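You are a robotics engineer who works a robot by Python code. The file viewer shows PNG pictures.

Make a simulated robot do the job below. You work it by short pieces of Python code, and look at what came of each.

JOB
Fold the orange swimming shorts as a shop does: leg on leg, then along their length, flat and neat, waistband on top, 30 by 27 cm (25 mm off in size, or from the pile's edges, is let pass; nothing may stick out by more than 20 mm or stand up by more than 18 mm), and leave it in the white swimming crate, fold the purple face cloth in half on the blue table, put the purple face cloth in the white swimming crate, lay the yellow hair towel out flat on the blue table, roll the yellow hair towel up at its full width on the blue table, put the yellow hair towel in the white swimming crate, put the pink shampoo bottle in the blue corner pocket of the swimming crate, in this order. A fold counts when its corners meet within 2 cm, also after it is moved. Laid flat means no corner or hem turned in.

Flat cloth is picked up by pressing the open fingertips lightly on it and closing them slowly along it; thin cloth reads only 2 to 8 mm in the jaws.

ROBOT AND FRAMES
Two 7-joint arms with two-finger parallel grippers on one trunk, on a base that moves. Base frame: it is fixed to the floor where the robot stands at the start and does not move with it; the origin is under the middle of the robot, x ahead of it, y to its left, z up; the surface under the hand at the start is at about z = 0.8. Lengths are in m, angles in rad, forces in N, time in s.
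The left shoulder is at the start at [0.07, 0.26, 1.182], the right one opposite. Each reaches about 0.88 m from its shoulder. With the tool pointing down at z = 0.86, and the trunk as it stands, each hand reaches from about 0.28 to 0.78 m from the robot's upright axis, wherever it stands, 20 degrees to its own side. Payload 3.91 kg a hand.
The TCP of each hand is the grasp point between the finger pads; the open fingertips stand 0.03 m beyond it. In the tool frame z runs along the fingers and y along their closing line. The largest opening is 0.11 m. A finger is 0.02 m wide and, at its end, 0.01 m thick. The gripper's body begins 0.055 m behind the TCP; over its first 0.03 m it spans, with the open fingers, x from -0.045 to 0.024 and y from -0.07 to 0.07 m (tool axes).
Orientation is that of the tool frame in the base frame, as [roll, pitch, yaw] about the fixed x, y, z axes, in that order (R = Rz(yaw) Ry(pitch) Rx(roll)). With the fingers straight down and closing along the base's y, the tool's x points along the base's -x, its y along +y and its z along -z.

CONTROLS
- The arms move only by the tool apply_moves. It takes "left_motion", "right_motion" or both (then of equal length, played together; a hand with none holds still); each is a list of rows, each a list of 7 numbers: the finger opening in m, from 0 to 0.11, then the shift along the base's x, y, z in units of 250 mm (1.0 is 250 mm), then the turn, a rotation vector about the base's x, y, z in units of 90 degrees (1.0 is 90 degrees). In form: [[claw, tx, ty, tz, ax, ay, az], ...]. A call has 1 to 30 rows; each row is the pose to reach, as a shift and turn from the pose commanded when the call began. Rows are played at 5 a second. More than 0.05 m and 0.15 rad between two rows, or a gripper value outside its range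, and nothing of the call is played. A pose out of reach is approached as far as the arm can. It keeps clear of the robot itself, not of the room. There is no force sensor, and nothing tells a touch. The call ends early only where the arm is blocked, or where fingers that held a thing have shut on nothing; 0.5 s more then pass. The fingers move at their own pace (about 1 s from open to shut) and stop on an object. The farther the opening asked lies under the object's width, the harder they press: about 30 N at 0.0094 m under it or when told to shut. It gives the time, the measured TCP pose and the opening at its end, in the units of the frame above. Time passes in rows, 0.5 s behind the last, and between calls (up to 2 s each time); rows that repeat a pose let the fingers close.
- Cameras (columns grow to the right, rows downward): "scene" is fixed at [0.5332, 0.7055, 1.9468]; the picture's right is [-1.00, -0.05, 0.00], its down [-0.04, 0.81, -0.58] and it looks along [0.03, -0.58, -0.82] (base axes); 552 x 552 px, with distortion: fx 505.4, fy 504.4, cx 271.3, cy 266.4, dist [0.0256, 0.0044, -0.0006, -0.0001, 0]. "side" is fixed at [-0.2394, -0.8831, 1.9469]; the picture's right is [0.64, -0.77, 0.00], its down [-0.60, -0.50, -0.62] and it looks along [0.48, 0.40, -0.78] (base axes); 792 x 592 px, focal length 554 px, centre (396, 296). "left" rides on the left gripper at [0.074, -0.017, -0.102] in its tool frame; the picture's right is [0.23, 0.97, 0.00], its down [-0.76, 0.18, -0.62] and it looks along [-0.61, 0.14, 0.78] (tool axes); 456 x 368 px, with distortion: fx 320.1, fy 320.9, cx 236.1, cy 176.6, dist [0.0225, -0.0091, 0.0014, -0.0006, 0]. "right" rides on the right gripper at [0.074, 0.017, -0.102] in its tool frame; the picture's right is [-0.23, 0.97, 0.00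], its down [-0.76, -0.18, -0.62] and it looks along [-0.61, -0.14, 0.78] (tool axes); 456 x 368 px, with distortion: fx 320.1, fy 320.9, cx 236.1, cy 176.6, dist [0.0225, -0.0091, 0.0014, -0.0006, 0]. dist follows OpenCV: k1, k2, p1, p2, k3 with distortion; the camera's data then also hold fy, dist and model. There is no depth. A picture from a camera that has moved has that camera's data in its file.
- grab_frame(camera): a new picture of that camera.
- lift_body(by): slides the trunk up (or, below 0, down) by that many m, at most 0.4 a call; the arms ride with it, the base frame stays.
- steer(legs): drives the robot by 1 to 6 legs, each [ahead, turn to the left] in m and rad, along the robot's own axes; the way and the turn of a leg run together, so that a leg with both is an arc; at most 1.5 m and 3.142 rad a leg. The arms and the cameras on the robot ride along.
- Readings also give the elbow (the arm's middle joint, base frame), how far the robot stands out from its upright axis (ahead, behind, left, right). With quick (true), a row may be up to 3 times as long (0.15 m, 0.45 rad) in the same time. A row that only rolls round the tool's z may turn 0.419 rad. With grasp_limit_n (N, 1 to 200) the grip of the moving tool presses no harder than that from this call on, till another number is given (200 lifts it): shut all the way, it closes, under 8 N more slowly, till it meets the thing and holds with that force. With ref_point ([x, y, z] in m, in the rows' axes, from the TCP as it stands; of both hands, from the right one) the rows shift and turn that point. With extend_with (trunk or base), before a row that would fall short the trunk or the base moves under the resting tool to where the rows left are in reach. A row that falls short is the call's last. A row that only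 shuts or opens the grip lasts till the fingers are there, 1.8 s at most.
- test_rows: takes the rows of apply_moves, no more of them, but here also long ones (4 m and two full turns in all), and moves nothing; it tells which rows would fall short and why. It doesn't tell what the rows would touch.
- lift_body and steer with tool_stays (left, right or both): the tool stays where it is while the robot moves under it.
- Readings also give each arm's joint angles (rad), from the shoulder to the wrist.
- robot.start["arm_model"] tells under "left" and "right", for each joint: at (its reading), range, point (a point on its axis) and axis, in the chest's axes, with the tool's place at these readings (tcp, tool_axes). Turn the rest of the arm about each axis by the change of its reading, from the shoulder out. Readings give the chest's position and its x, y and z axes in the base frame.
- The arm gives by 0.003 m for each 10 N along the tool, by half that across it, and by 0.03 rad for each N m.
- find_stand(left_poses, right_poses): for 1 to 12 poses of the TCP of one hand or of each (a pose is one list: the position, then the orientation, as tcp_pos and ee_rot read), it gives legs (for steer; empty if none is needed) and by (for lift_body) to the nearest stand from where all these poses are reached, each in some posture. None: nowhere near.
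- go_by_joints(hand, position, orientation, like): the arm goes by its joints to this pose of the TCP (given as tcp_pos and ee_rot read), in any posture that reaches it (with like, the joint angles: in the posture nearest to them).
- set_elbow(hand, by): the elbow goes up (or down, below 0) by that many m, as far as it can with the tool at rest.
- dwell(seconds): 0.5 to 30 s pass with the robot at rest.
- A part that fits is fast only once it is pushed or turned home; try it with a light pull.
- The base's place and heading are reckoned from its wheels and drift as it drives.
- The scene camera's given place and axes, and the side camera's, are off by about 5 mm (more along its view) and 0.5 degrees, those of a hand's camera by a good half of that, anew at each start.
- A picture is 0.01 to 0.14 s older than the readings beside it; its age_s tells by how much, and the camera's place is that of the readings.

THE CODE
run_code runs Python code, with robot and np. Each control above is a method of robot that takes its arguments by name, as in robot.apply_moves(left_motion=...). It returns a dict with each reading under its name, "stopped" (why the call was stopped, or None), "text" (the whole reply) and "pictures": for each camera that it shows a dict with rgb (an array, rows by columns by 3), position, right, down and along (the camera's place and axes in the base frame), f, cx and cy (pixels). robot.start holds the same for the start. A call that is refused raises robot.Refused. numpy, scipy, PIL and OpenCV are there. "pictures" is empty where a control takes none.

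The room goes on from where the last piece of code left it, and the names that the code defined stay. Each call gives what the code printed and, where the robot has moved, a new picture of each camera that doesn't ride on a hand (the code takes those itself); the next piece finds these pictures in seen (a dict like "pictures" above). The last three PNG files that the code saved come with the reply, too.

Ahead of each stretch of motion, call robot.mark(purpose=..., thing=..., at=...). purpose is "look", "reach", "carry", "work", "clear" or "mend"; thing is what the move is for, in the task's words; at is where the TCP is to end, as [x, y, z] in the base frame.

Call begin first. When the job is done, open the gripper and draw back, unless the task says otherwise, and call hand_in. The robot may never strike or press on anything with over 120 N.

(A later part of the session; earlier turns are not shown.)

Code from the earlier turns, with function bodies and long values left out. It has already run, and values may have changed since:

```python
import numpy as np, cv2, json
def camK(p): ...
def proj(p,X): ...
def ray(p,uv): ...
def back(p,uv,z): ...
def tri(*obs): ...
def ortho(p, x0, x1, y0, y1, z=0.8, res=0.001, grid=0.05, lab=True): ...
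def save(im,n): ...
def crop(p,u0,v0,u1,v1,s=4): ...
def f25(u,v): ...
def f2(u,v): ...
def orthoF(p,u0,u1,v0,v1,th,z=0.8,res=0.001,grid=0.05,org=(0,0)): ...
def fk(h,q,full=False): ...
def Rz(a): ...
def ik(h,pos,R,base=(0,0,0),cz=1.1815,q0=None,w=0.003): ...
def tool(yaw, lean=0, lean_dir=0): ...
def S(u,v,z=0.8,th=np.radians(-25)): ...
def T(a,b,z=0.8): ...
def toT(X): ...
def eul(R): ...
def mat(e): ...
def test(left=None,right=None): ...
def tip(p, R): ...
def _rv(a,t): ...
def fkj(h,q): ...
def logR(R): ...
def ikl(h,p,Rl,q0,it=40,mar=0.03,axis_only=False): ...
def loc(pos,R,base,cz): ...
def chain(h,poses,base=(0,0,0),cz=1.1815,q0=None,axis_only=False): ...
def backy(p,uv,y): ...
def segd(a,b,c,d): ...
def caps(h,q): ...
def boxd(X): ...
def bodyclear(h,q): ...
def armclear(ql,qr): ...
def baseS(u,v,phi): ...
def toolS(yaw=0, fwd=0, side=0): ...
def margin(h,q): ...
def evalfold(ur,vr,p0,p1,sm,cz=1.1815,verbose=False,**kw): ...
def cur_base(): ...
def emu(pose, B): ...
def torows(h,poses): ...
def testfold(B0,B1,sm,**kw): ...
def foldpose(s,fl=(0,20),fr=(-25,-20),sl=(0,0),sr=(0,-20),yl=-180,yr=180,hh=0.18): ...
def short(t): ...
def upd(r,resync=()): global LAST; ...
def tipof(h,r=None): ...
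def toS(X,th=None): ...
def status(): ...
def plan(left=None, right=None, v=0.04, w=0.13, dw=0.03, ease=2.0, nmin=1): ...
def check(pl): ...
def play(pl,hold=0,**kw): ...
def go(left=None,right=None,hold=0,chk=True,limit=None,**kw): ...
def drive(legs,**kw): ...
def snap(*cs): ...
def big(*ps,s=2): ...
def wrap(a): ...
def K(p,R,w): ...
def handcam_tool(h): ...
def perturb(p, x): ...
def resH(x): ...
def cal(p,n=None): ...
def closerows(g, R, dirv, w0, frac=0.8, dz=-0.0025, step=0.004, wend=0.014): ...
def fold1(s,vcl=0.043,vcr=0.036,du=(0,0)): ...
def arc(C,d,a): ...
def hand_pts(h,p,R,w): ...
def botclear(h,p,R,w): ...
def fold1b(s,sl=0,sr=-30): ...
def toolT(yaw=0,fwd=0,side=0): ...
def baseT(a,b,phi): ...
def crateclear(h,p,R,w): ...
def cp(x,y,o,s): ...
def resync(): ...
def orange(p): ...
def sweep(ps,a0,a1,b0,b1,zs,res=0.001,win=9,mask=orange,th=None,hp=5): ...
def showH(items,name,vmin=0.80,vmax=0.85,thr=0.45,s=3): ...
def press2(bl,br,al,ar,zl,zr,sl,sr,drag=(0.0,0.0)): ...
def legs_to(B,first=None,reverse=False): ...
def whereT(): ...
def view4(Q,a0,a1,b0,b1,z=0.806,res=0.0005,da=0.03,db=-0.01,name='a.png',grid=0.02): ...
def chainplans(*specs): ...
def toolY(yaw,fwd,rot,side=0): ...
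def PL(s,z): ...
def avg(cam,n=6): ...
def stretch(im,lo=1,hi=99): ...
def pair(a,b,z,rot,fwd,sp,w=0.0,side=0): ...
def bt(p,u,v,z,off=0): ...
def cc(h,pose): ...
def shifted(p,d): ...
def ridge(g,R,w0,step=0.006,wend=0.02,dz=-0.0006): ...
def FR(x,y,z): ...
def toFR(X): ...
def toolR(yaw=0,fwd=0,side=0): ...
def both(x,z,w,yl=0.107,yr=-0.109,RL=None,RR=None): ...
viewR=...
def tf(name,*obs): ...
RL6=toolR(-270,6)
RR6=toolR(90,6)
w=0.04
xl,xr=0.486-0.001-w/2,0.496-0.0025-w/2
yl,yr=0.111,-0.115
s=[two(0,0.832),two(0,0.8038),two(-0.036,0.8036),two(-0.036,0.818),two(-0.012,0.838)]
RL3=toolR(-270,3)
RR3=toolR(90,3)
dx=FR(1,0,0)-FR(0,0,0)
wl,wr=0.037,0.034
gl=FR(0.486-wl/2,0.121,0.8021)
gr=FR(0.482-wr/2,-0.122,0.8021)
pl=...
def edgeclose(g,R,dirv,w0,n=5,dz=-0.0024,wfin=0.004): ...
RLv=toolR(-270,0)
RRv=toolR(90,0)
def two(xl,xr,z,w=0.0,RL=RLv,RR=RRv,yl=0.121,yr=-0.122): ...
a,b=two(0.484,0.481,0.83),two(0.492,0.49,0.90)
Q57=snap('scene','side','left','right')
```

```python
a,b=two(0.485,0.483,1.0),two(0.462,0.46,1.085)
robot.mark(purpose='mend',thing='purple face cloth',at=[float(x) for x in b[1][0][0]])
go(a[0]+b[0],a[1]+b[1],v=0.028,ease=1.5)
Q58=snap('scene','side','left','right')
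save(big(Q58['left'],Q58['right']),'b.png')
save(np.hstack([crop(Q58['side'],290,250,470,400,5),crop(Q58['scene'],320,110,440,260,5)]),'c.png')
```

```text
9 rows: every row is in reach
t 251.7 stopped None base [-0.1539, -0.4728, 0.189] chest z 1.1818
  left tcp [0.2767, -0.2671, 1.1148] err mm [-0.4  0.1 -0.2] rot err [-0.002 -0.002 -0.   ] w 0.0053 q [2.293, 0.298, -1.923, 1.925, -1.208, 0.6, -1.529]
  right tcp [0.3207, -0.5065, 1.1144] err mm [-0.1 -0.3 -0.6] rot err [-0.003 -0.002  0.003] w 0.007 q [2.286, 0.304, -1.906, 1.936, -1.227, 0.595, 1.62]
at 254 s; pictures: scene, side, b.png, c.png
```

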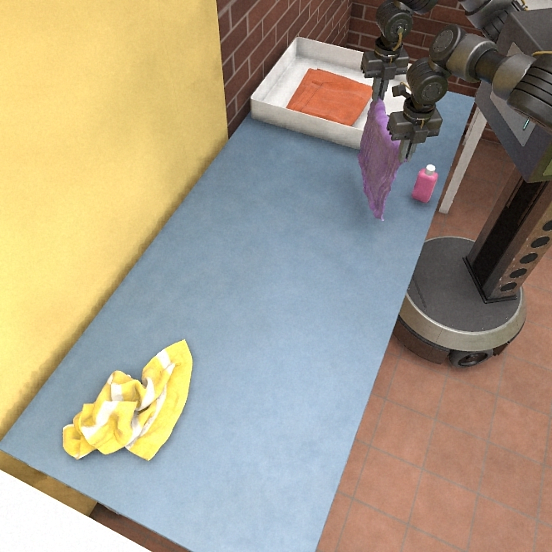

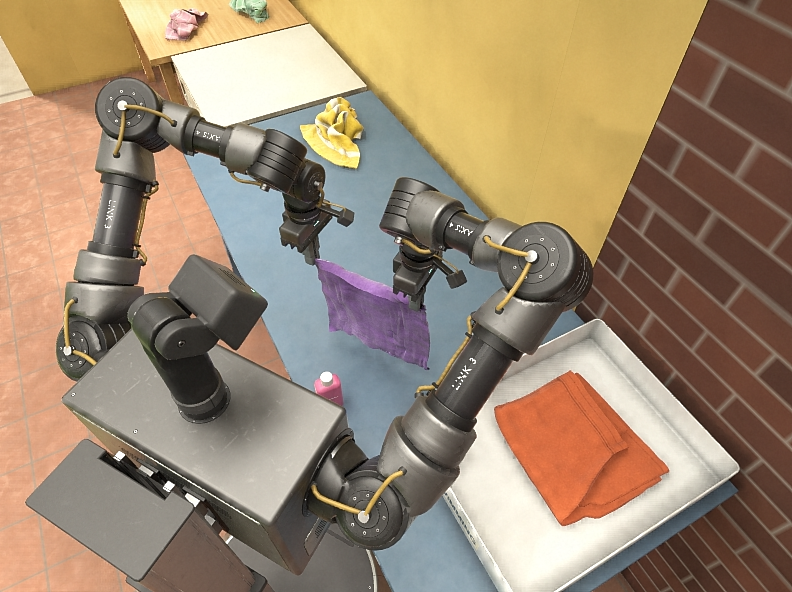

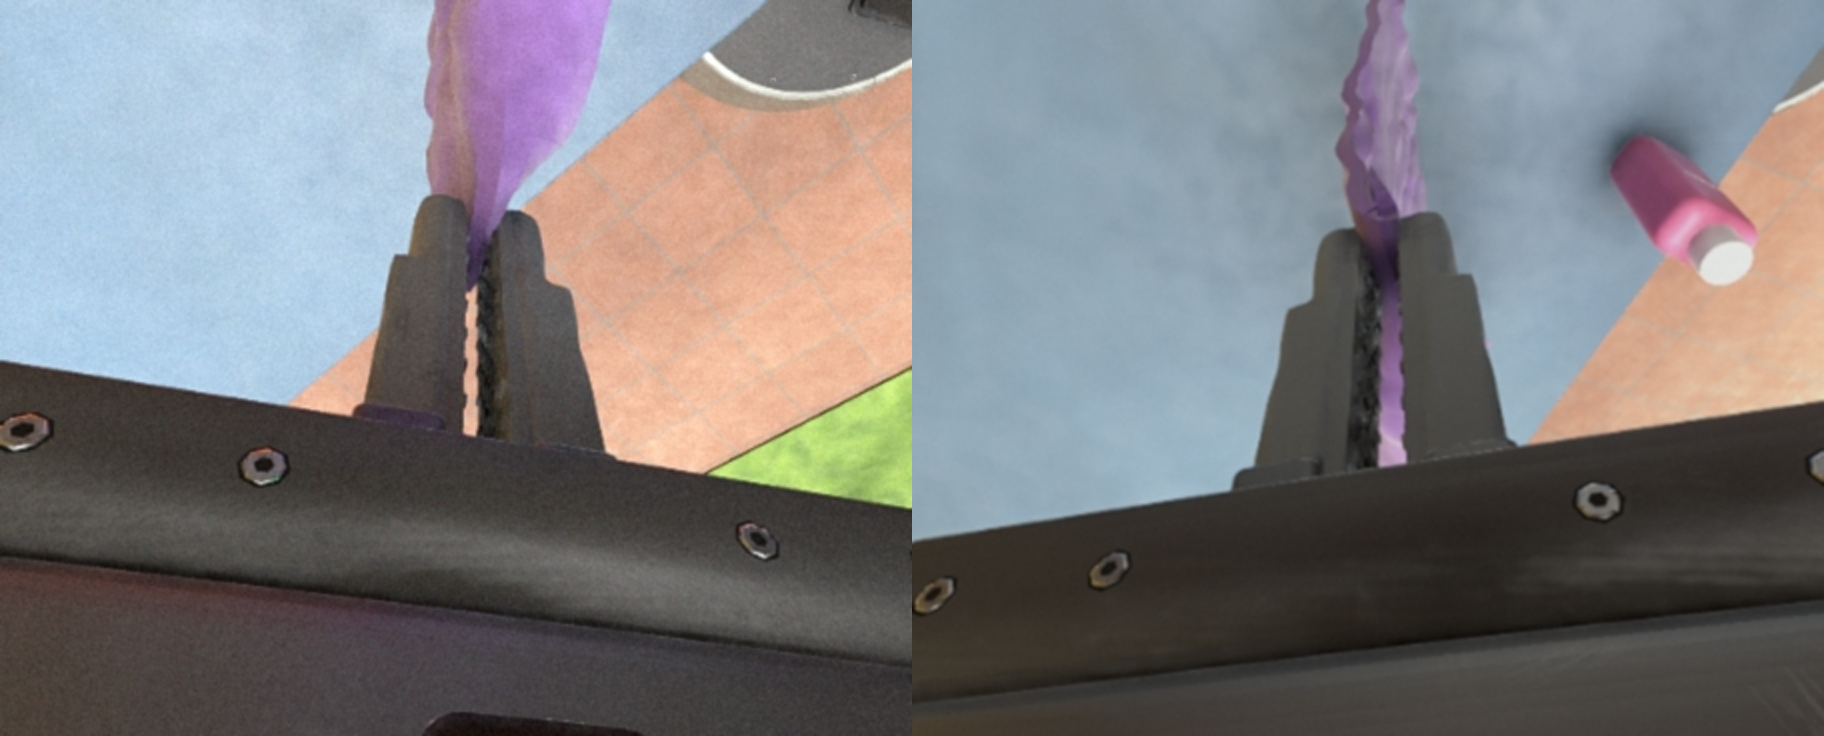

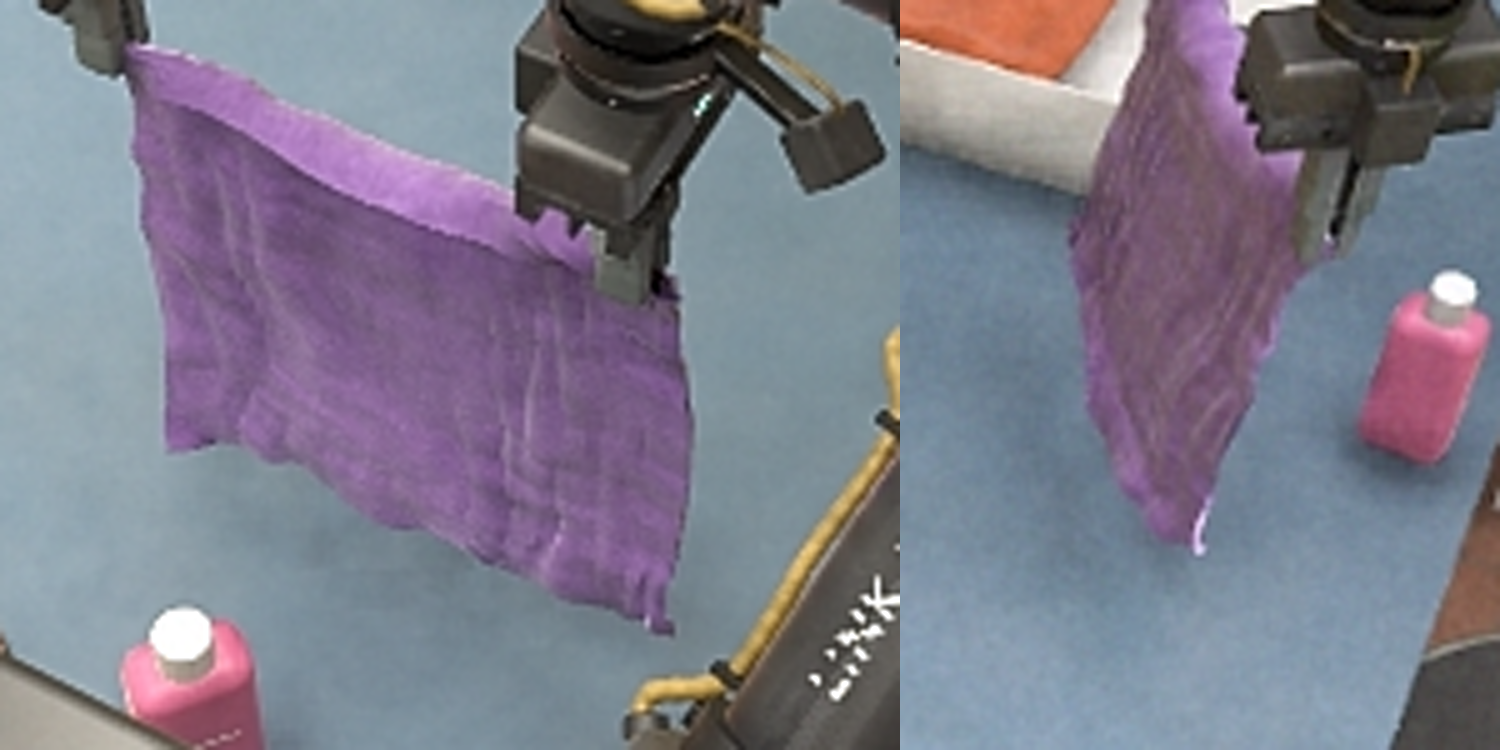

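```python
ks=[two(x,x-0.001,z) for x,z in ((0.458,1.062),(0.478,1.035),(0.54,0.98),(0.605,0.932),(0.632,0.918))]
robot.mark(purpose='work',thing='purple face cloth',at=[float(x) for x in ks[-1][1][0][0]])
go([k[0][0] for k in ks],[k[1][0] for k in ks],v=0.02,ease=1.5)
Q59=snap('scene','side','left','right')
viewR(Q59,0.43,0.67,-0.2,0.2,z=0.803)
save(big(Q59['left'],Q59['right']),'b.png')
save(np.hstack([crop(Q59['side'],320,250,500,400,5),crop(Q59['scene'],280,120,400,270,5)]),'c.png')
```

```text
15 rows: every row is in reach
t 258.4 stopped None base [-0.1539, -0.4728, 0.189] chest z 1.1822
  left tcp [0.4435, -0.2346, 0.9479] err mm [-0.6  0.6 -0.1] rot err [-0.003 -0.002 -0.   ] w 0.0053 q [1.89, 0.058, -2.234, 1.176, -1.075, 0.534, -1.998]
  right tcp [0.4888, -0.4737, 0.9481] err mm [0.  0.4 0.1] rot err [-0.003 -0.002  0.003] w 0.007 q [1.885, 0.063, -2.218, 1.178, -1.098, 0.52, 1.136]
at 259 s; pictures: scene, side, a.png, b.png, c.png
```

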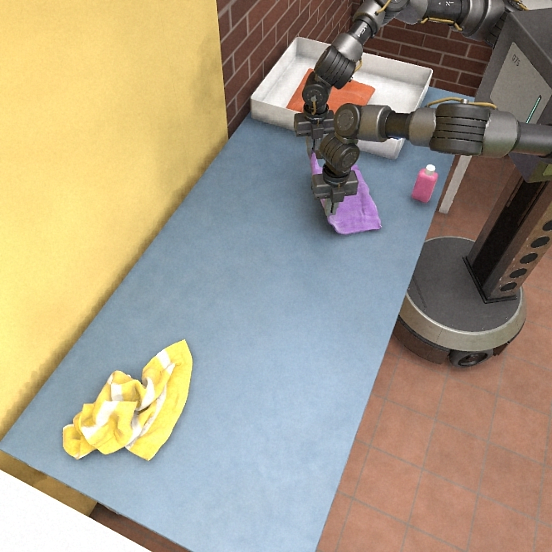

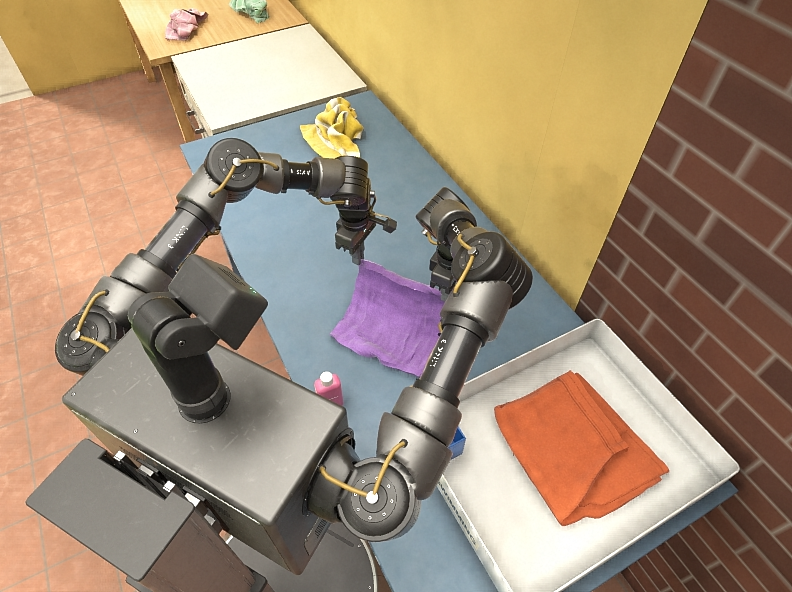

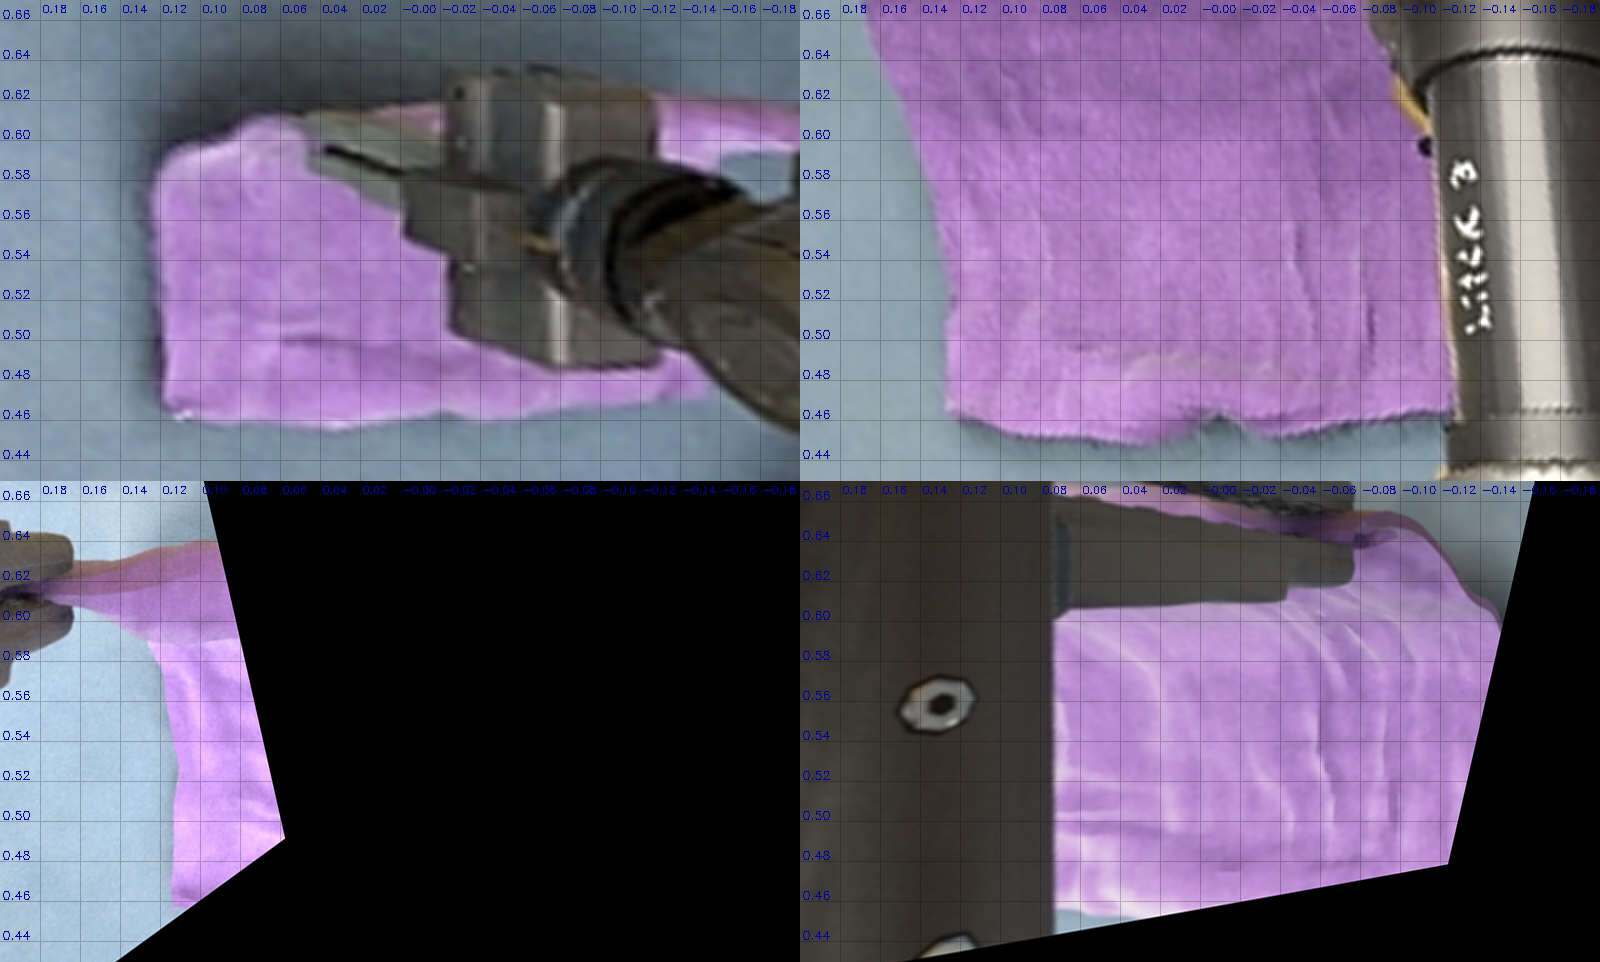

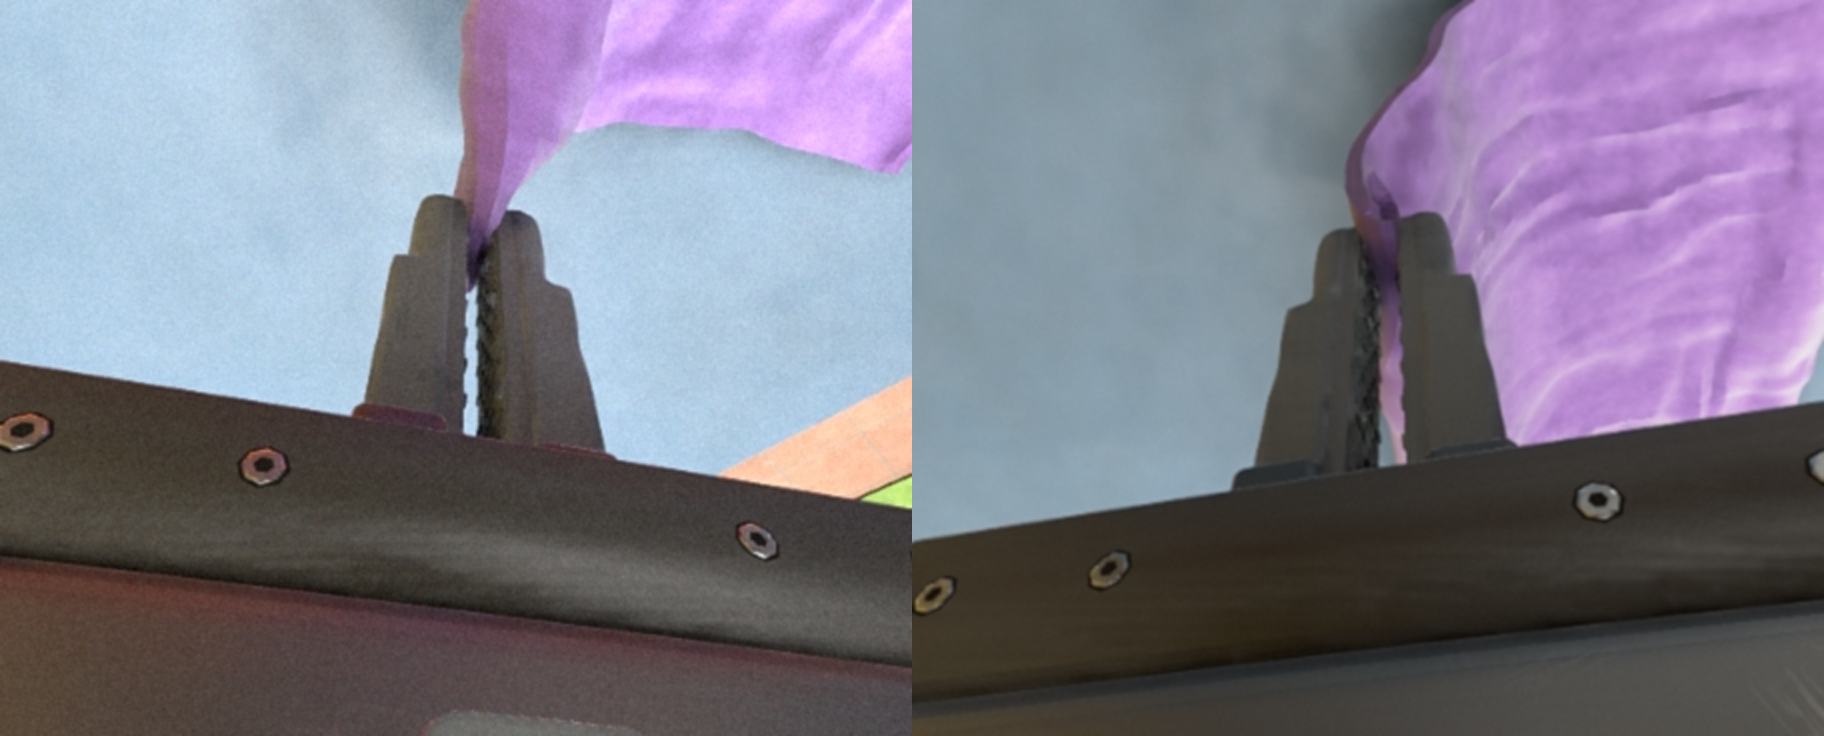

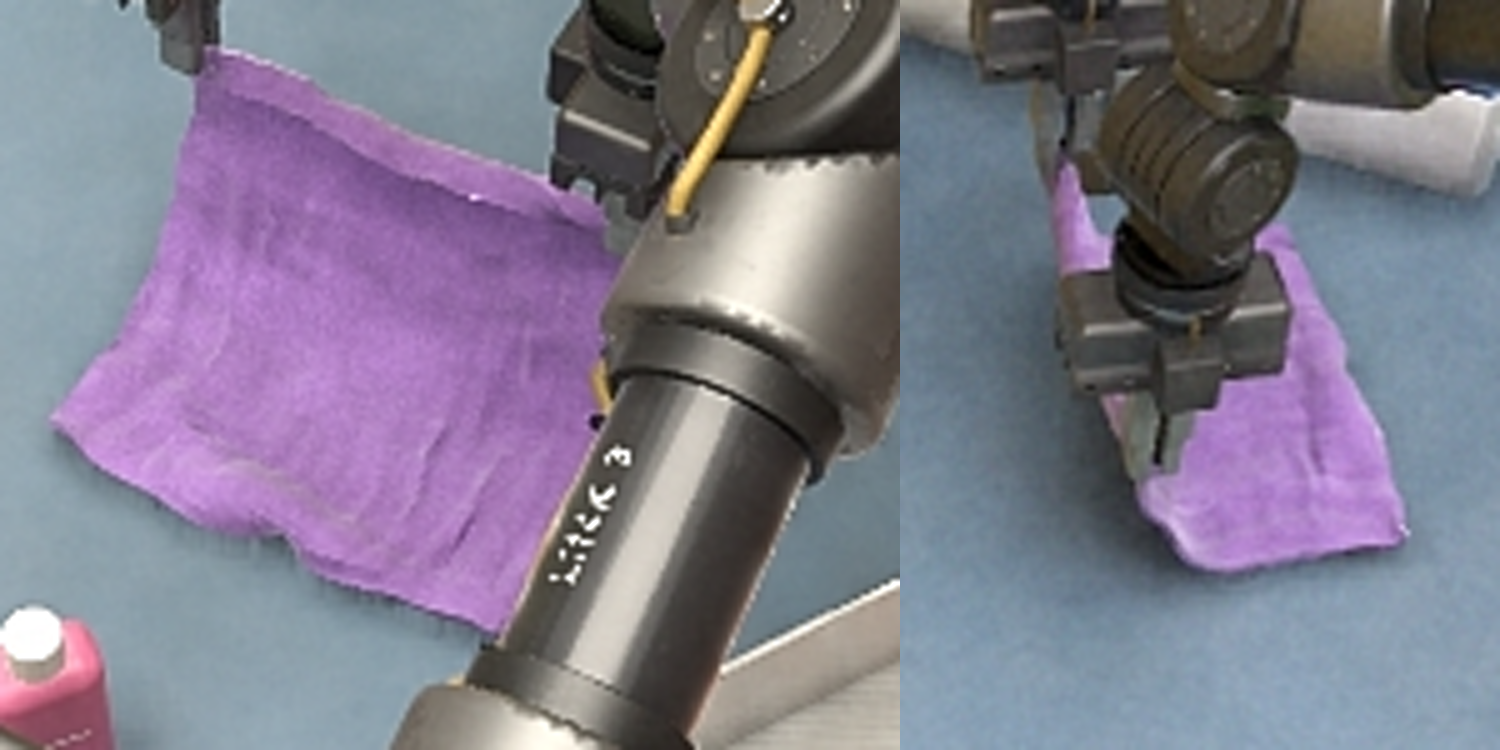

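```python
BOT=FR(0,0,0); rb=cal(Q58['right']); X=back(rb,f2(1727-912,262),0.925); print('bottle cap',toFR(X).round(3),toT(X).round(3)); BOT=X
def bc(h,pose):
    P_=hand_pts(h,*pose); d=np.maximum(0,np.linalg.norm(P_[:,:2]-BOT[:2],axis=1)-0.032); dz=np.maximum(0,P_[:,2]-0.927); return round(float(np.hypot(d,dz).min()),3)
keys=[(0.610,0.612,0.904,-4,-0.005),(0.573,0.580,0.892,-10,-0.010),(0.538,0.550,0.867,-16,-0.015),(0.508,0.525,0.840,-21,-0.0175),(0.490,0.510,0.8185,-22,-0.018)]
L=[K(FR(xl,0.121+dy,z),toolR(-270,f),0.0) for xl,xr,z,f,dy in keys]; R_=[K(FR(xr,-0.122+dy,z),toolR(90,f),0.0) for xl,xr,z,f,dy in keys]
print([bc('left',p) for p in L],[bc('right',p) for p in R_])
robot.mark(purpose='work',thing='purple face cloth',at=[float(x) for x in R_[-1][0]])
go(L,R_,v=0.015,ease=1.5)
Q60=snap('scene','side','left','right')
viewR(Q60,0.41,0.65,-0.2,0.2,z=0.805)
save(big(Q60['left'],Q60['right']),'b.png')
save(np.hstack([crop(Q60['side'],300,270,480,420,5),crop(Q60['scene'],300,120,420,270,5)]),'c.png')
```

```text
bottle cap [0.308 0.007 0.925] [ 0.287 -0.326  0.925]
[0.218, 0.171, 0.118, 0.074, 0.05] [0.221, 0.182, 0.141, 0.106, 0.089]
15 rows: every row is in reach
t 262.3 stopped None base [-0.1539, -0.4728, 0.189] chest z 1.1814
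  left tcp [0.2971, -0.281, 0.8463] err mm [ 0.1  0.7 -0. ] rot err [-0.004  0.005  0.001] w 0.0051 q [1.777, 0.113, -2.213, 2.053, -1.035, -0.447, -1.271]
  right tcp [0.362, -0.5161, 0.8461] err mm [-0.3  0.5 -0.2] rot err [-0.004 -0.002  0.003] w 0.0067 q [1.744, 0.25, -2.175, 2.04, -1.056, -0.469, 1.728]
at 262 s; pictures: scene, side, a.png, b.png, c.png
```

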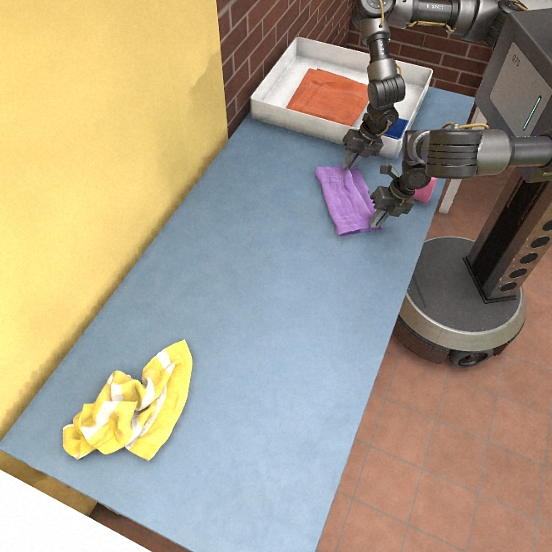

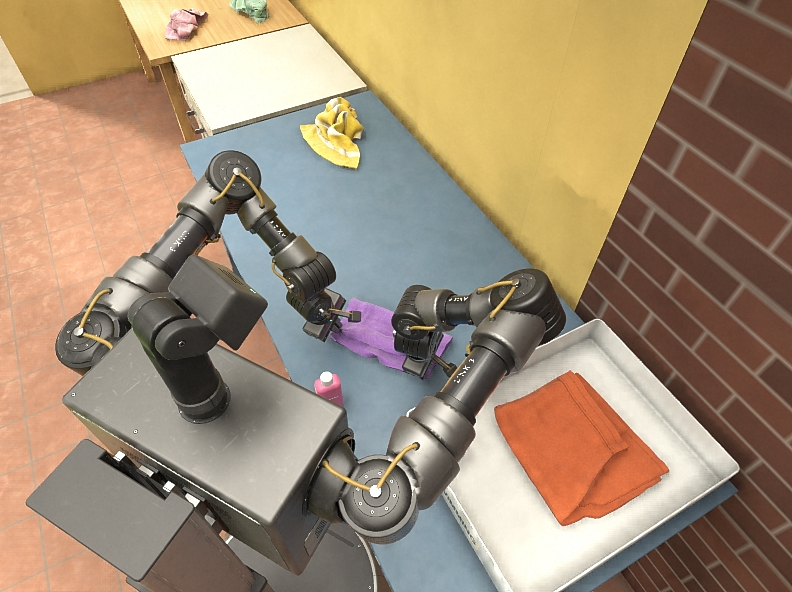

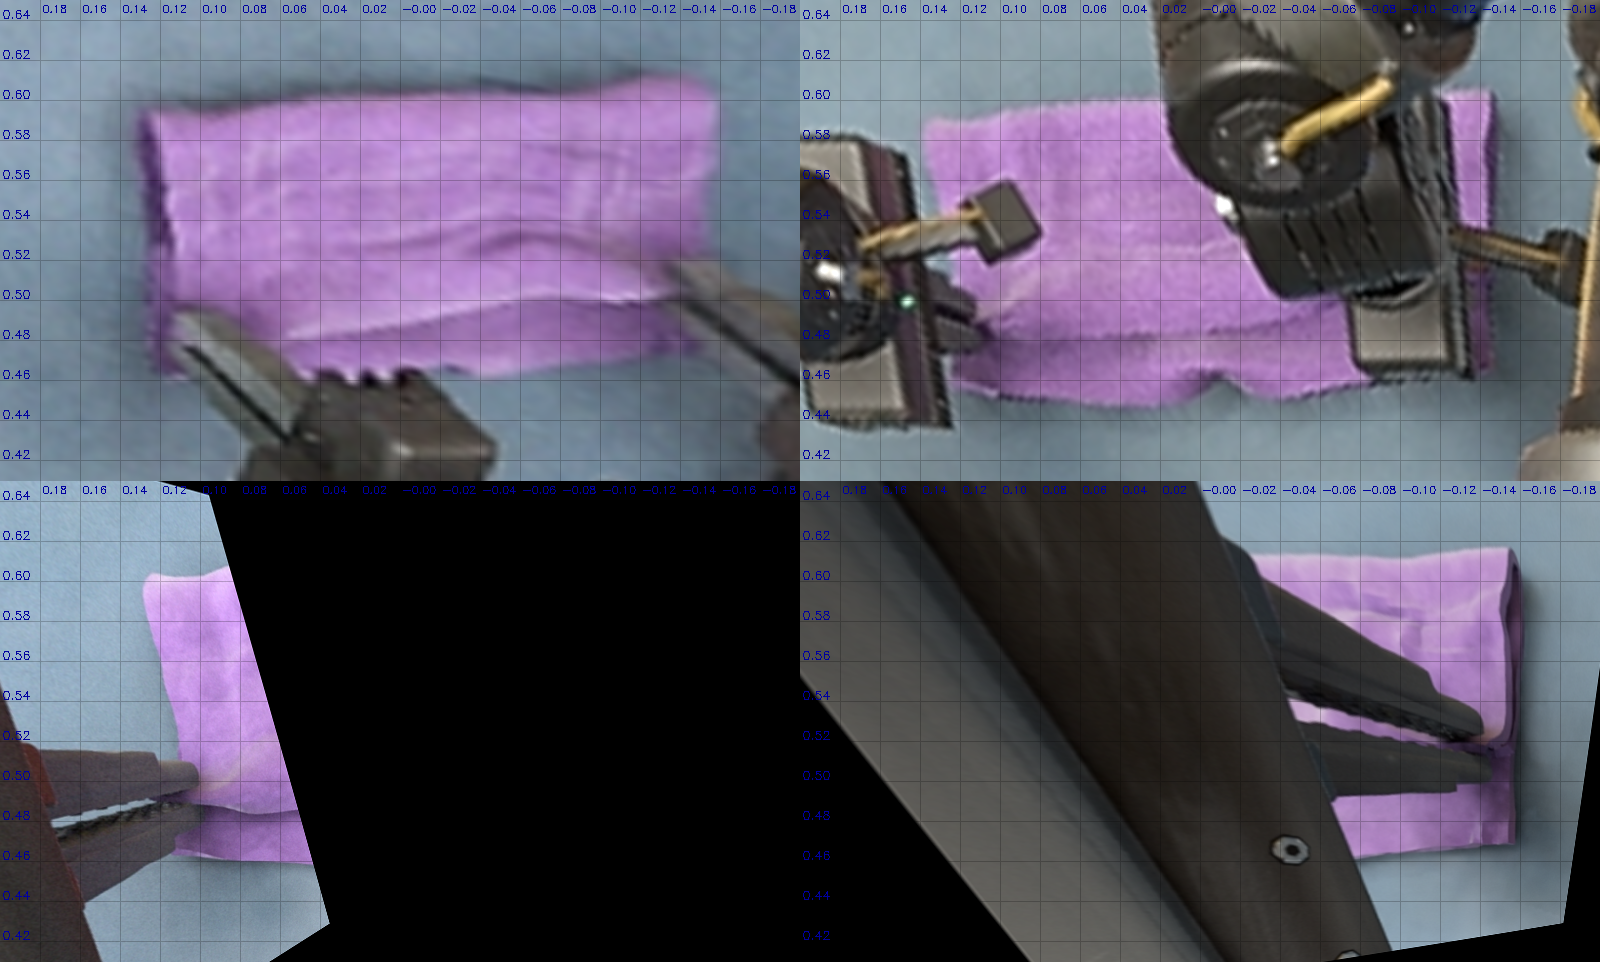

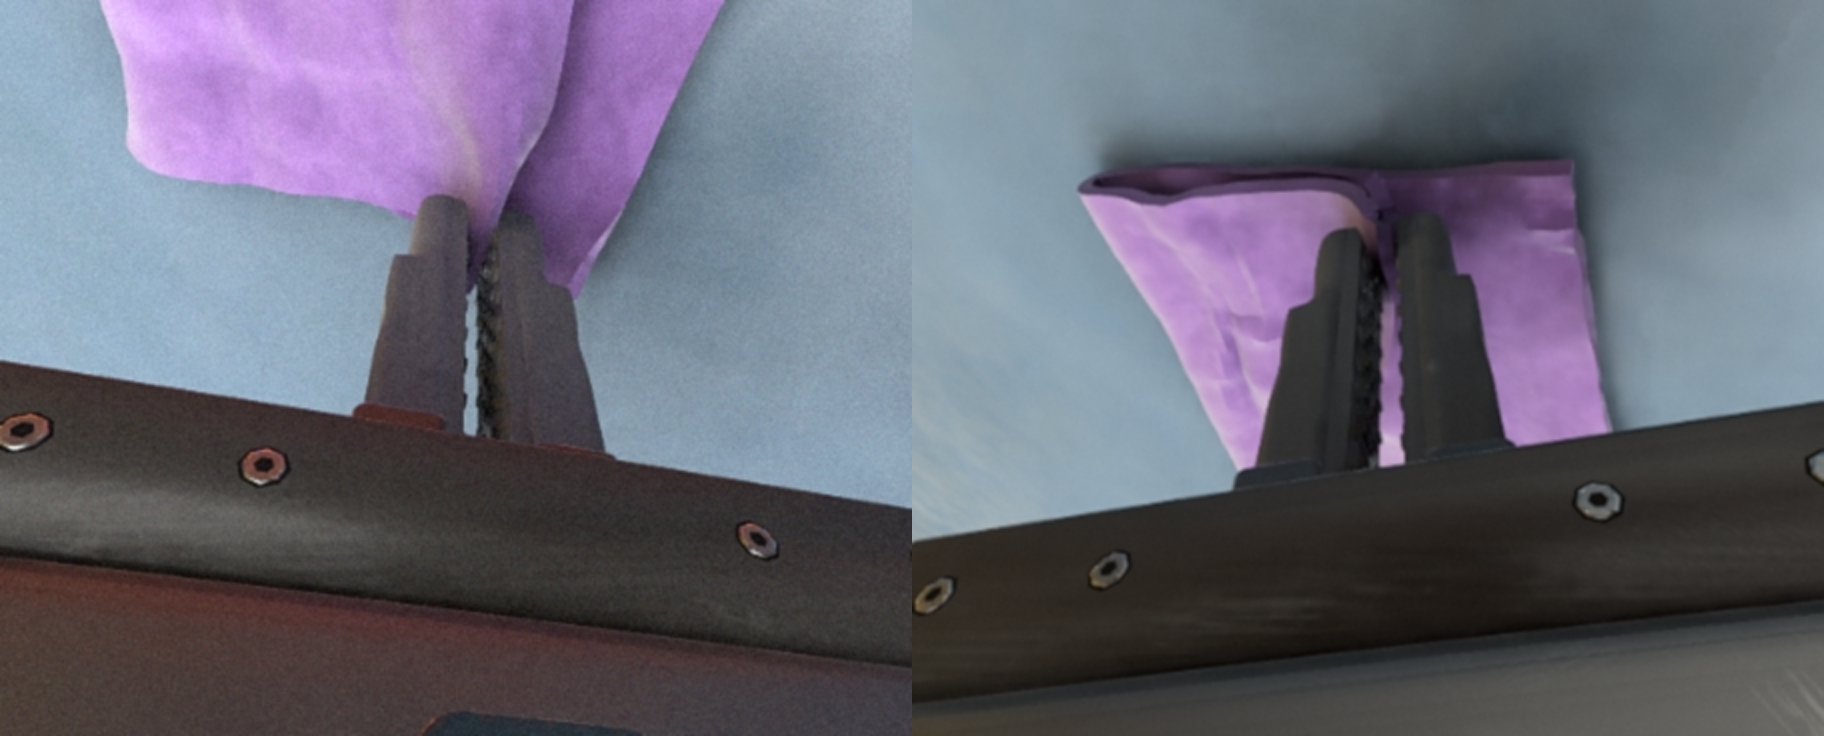

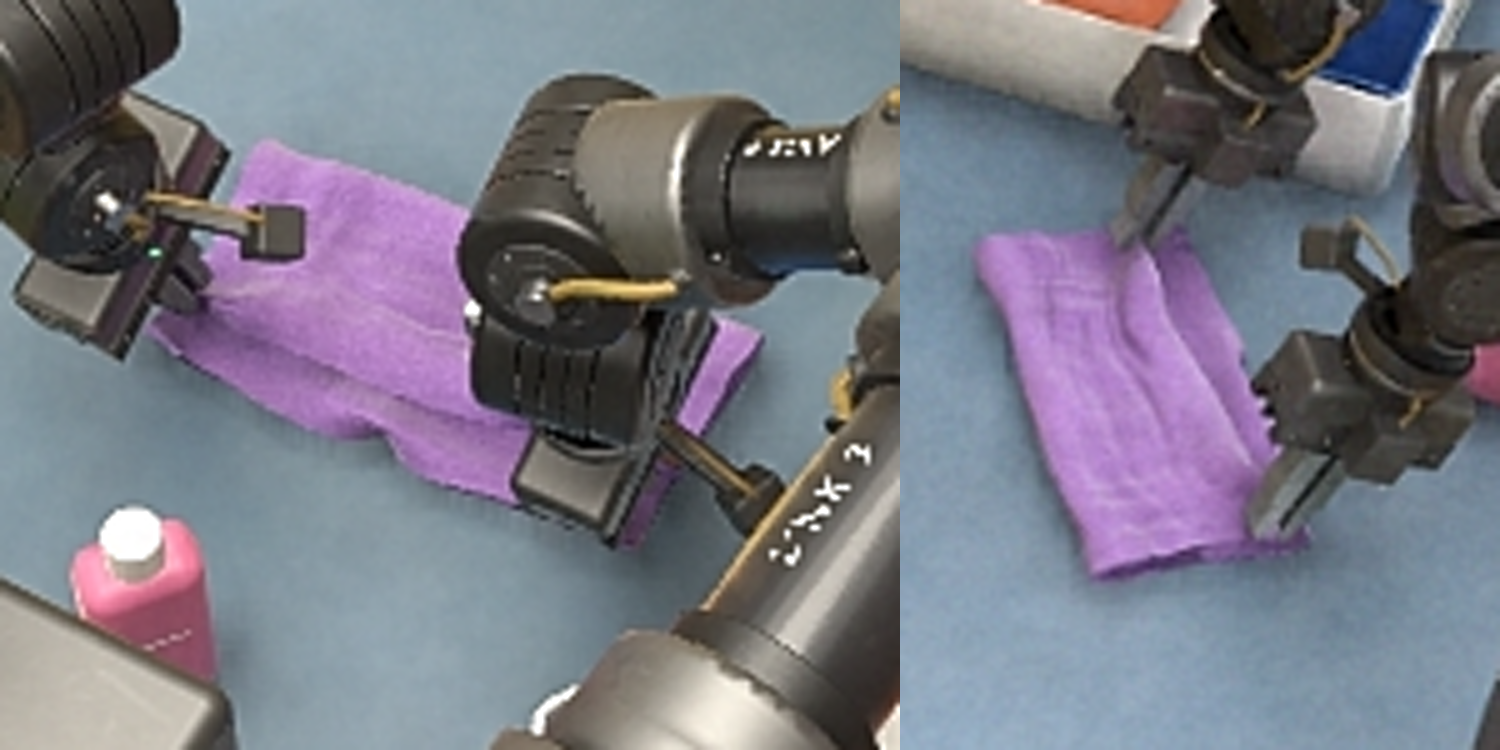

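```python
keys=[(0.000,0.8215,-18,0.026),(-0.022,0.819,-8,0.03),(-0.046,0.818,0,0.03)]
L=[K(FR(0.490+d,0.103,z),toolR(-270,f),w) for d,z,f,w in keys]; R_=[K(FR(0.510+d*1.2,-0.140,z),toolR(90,f),w) for d,z,f,w in keys]
L2=[K(FR(0.446,0.102,0.84),toolR(-270,2),0.035),K(FR(0.474,0.094,0.85),toolR(-270,6),0.046)]; R2=[K(FR(0.456,-0.14,0.84),toolR(90,2),0.035),K(FR(0.48,-0.138,0.85),toolR(90,6),0.046)]
pl=chainplans((L,R_,dict(v=0.009,dw=0.008,ease=1)),(L2,R2,dict(v=0.014,ease=1)))
print([bc('left',p) for p in pl['left']])
if check(pl):
    robot.mark(purpose='clear',thing='purple face cloth',at=[float(x) for x in R2[-1][0]])
    play(pl)
    Q61=snap('scene','side','left','right')
    viewR(Q61,0.41,0.65,-0.2,0.2,z=0.807)
    save(big(Q61['left'],Q61['right']),'b.png')
    save(np.hstack([crop(Q61['side'],300,270,480,420,5),crop(Q61['scene'],300,120,420,270,5)]),'c.png')
```

```text
[0.052, 0.055, 0.058, 0.061, 0.063, 0.061, 0.061, 0.06, 0.059, 0.059, 0.062, 0.068, 0.072, 0.08, 0.088, 0.092]
16 rows: every row is in reach
t 266.0 stopped None base [-0.1539, -0.4728, 0.189] chest z 1.1832
  left tcp [0.2967, -0.2905, 0.88] err mm [-0.4  0.3  0.2] rot err [ 0.    -0.     0.001] w 0.046 q [1.82, 0.157, -2.126, 1.77, -1.021, 0.251, -1.559]
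  right tcp [0.3459, -0.5175, 0.8804] err mm [-0.7  0.1  0.6] rot err [-0.001 -0.003  0.001] w 0.045 q [1.792, 0.279, -2.08, 1.805, -1.1, 0.209, 1.496]
at 266 s; pictures: scene, side, a.png, b.png, c.png
```

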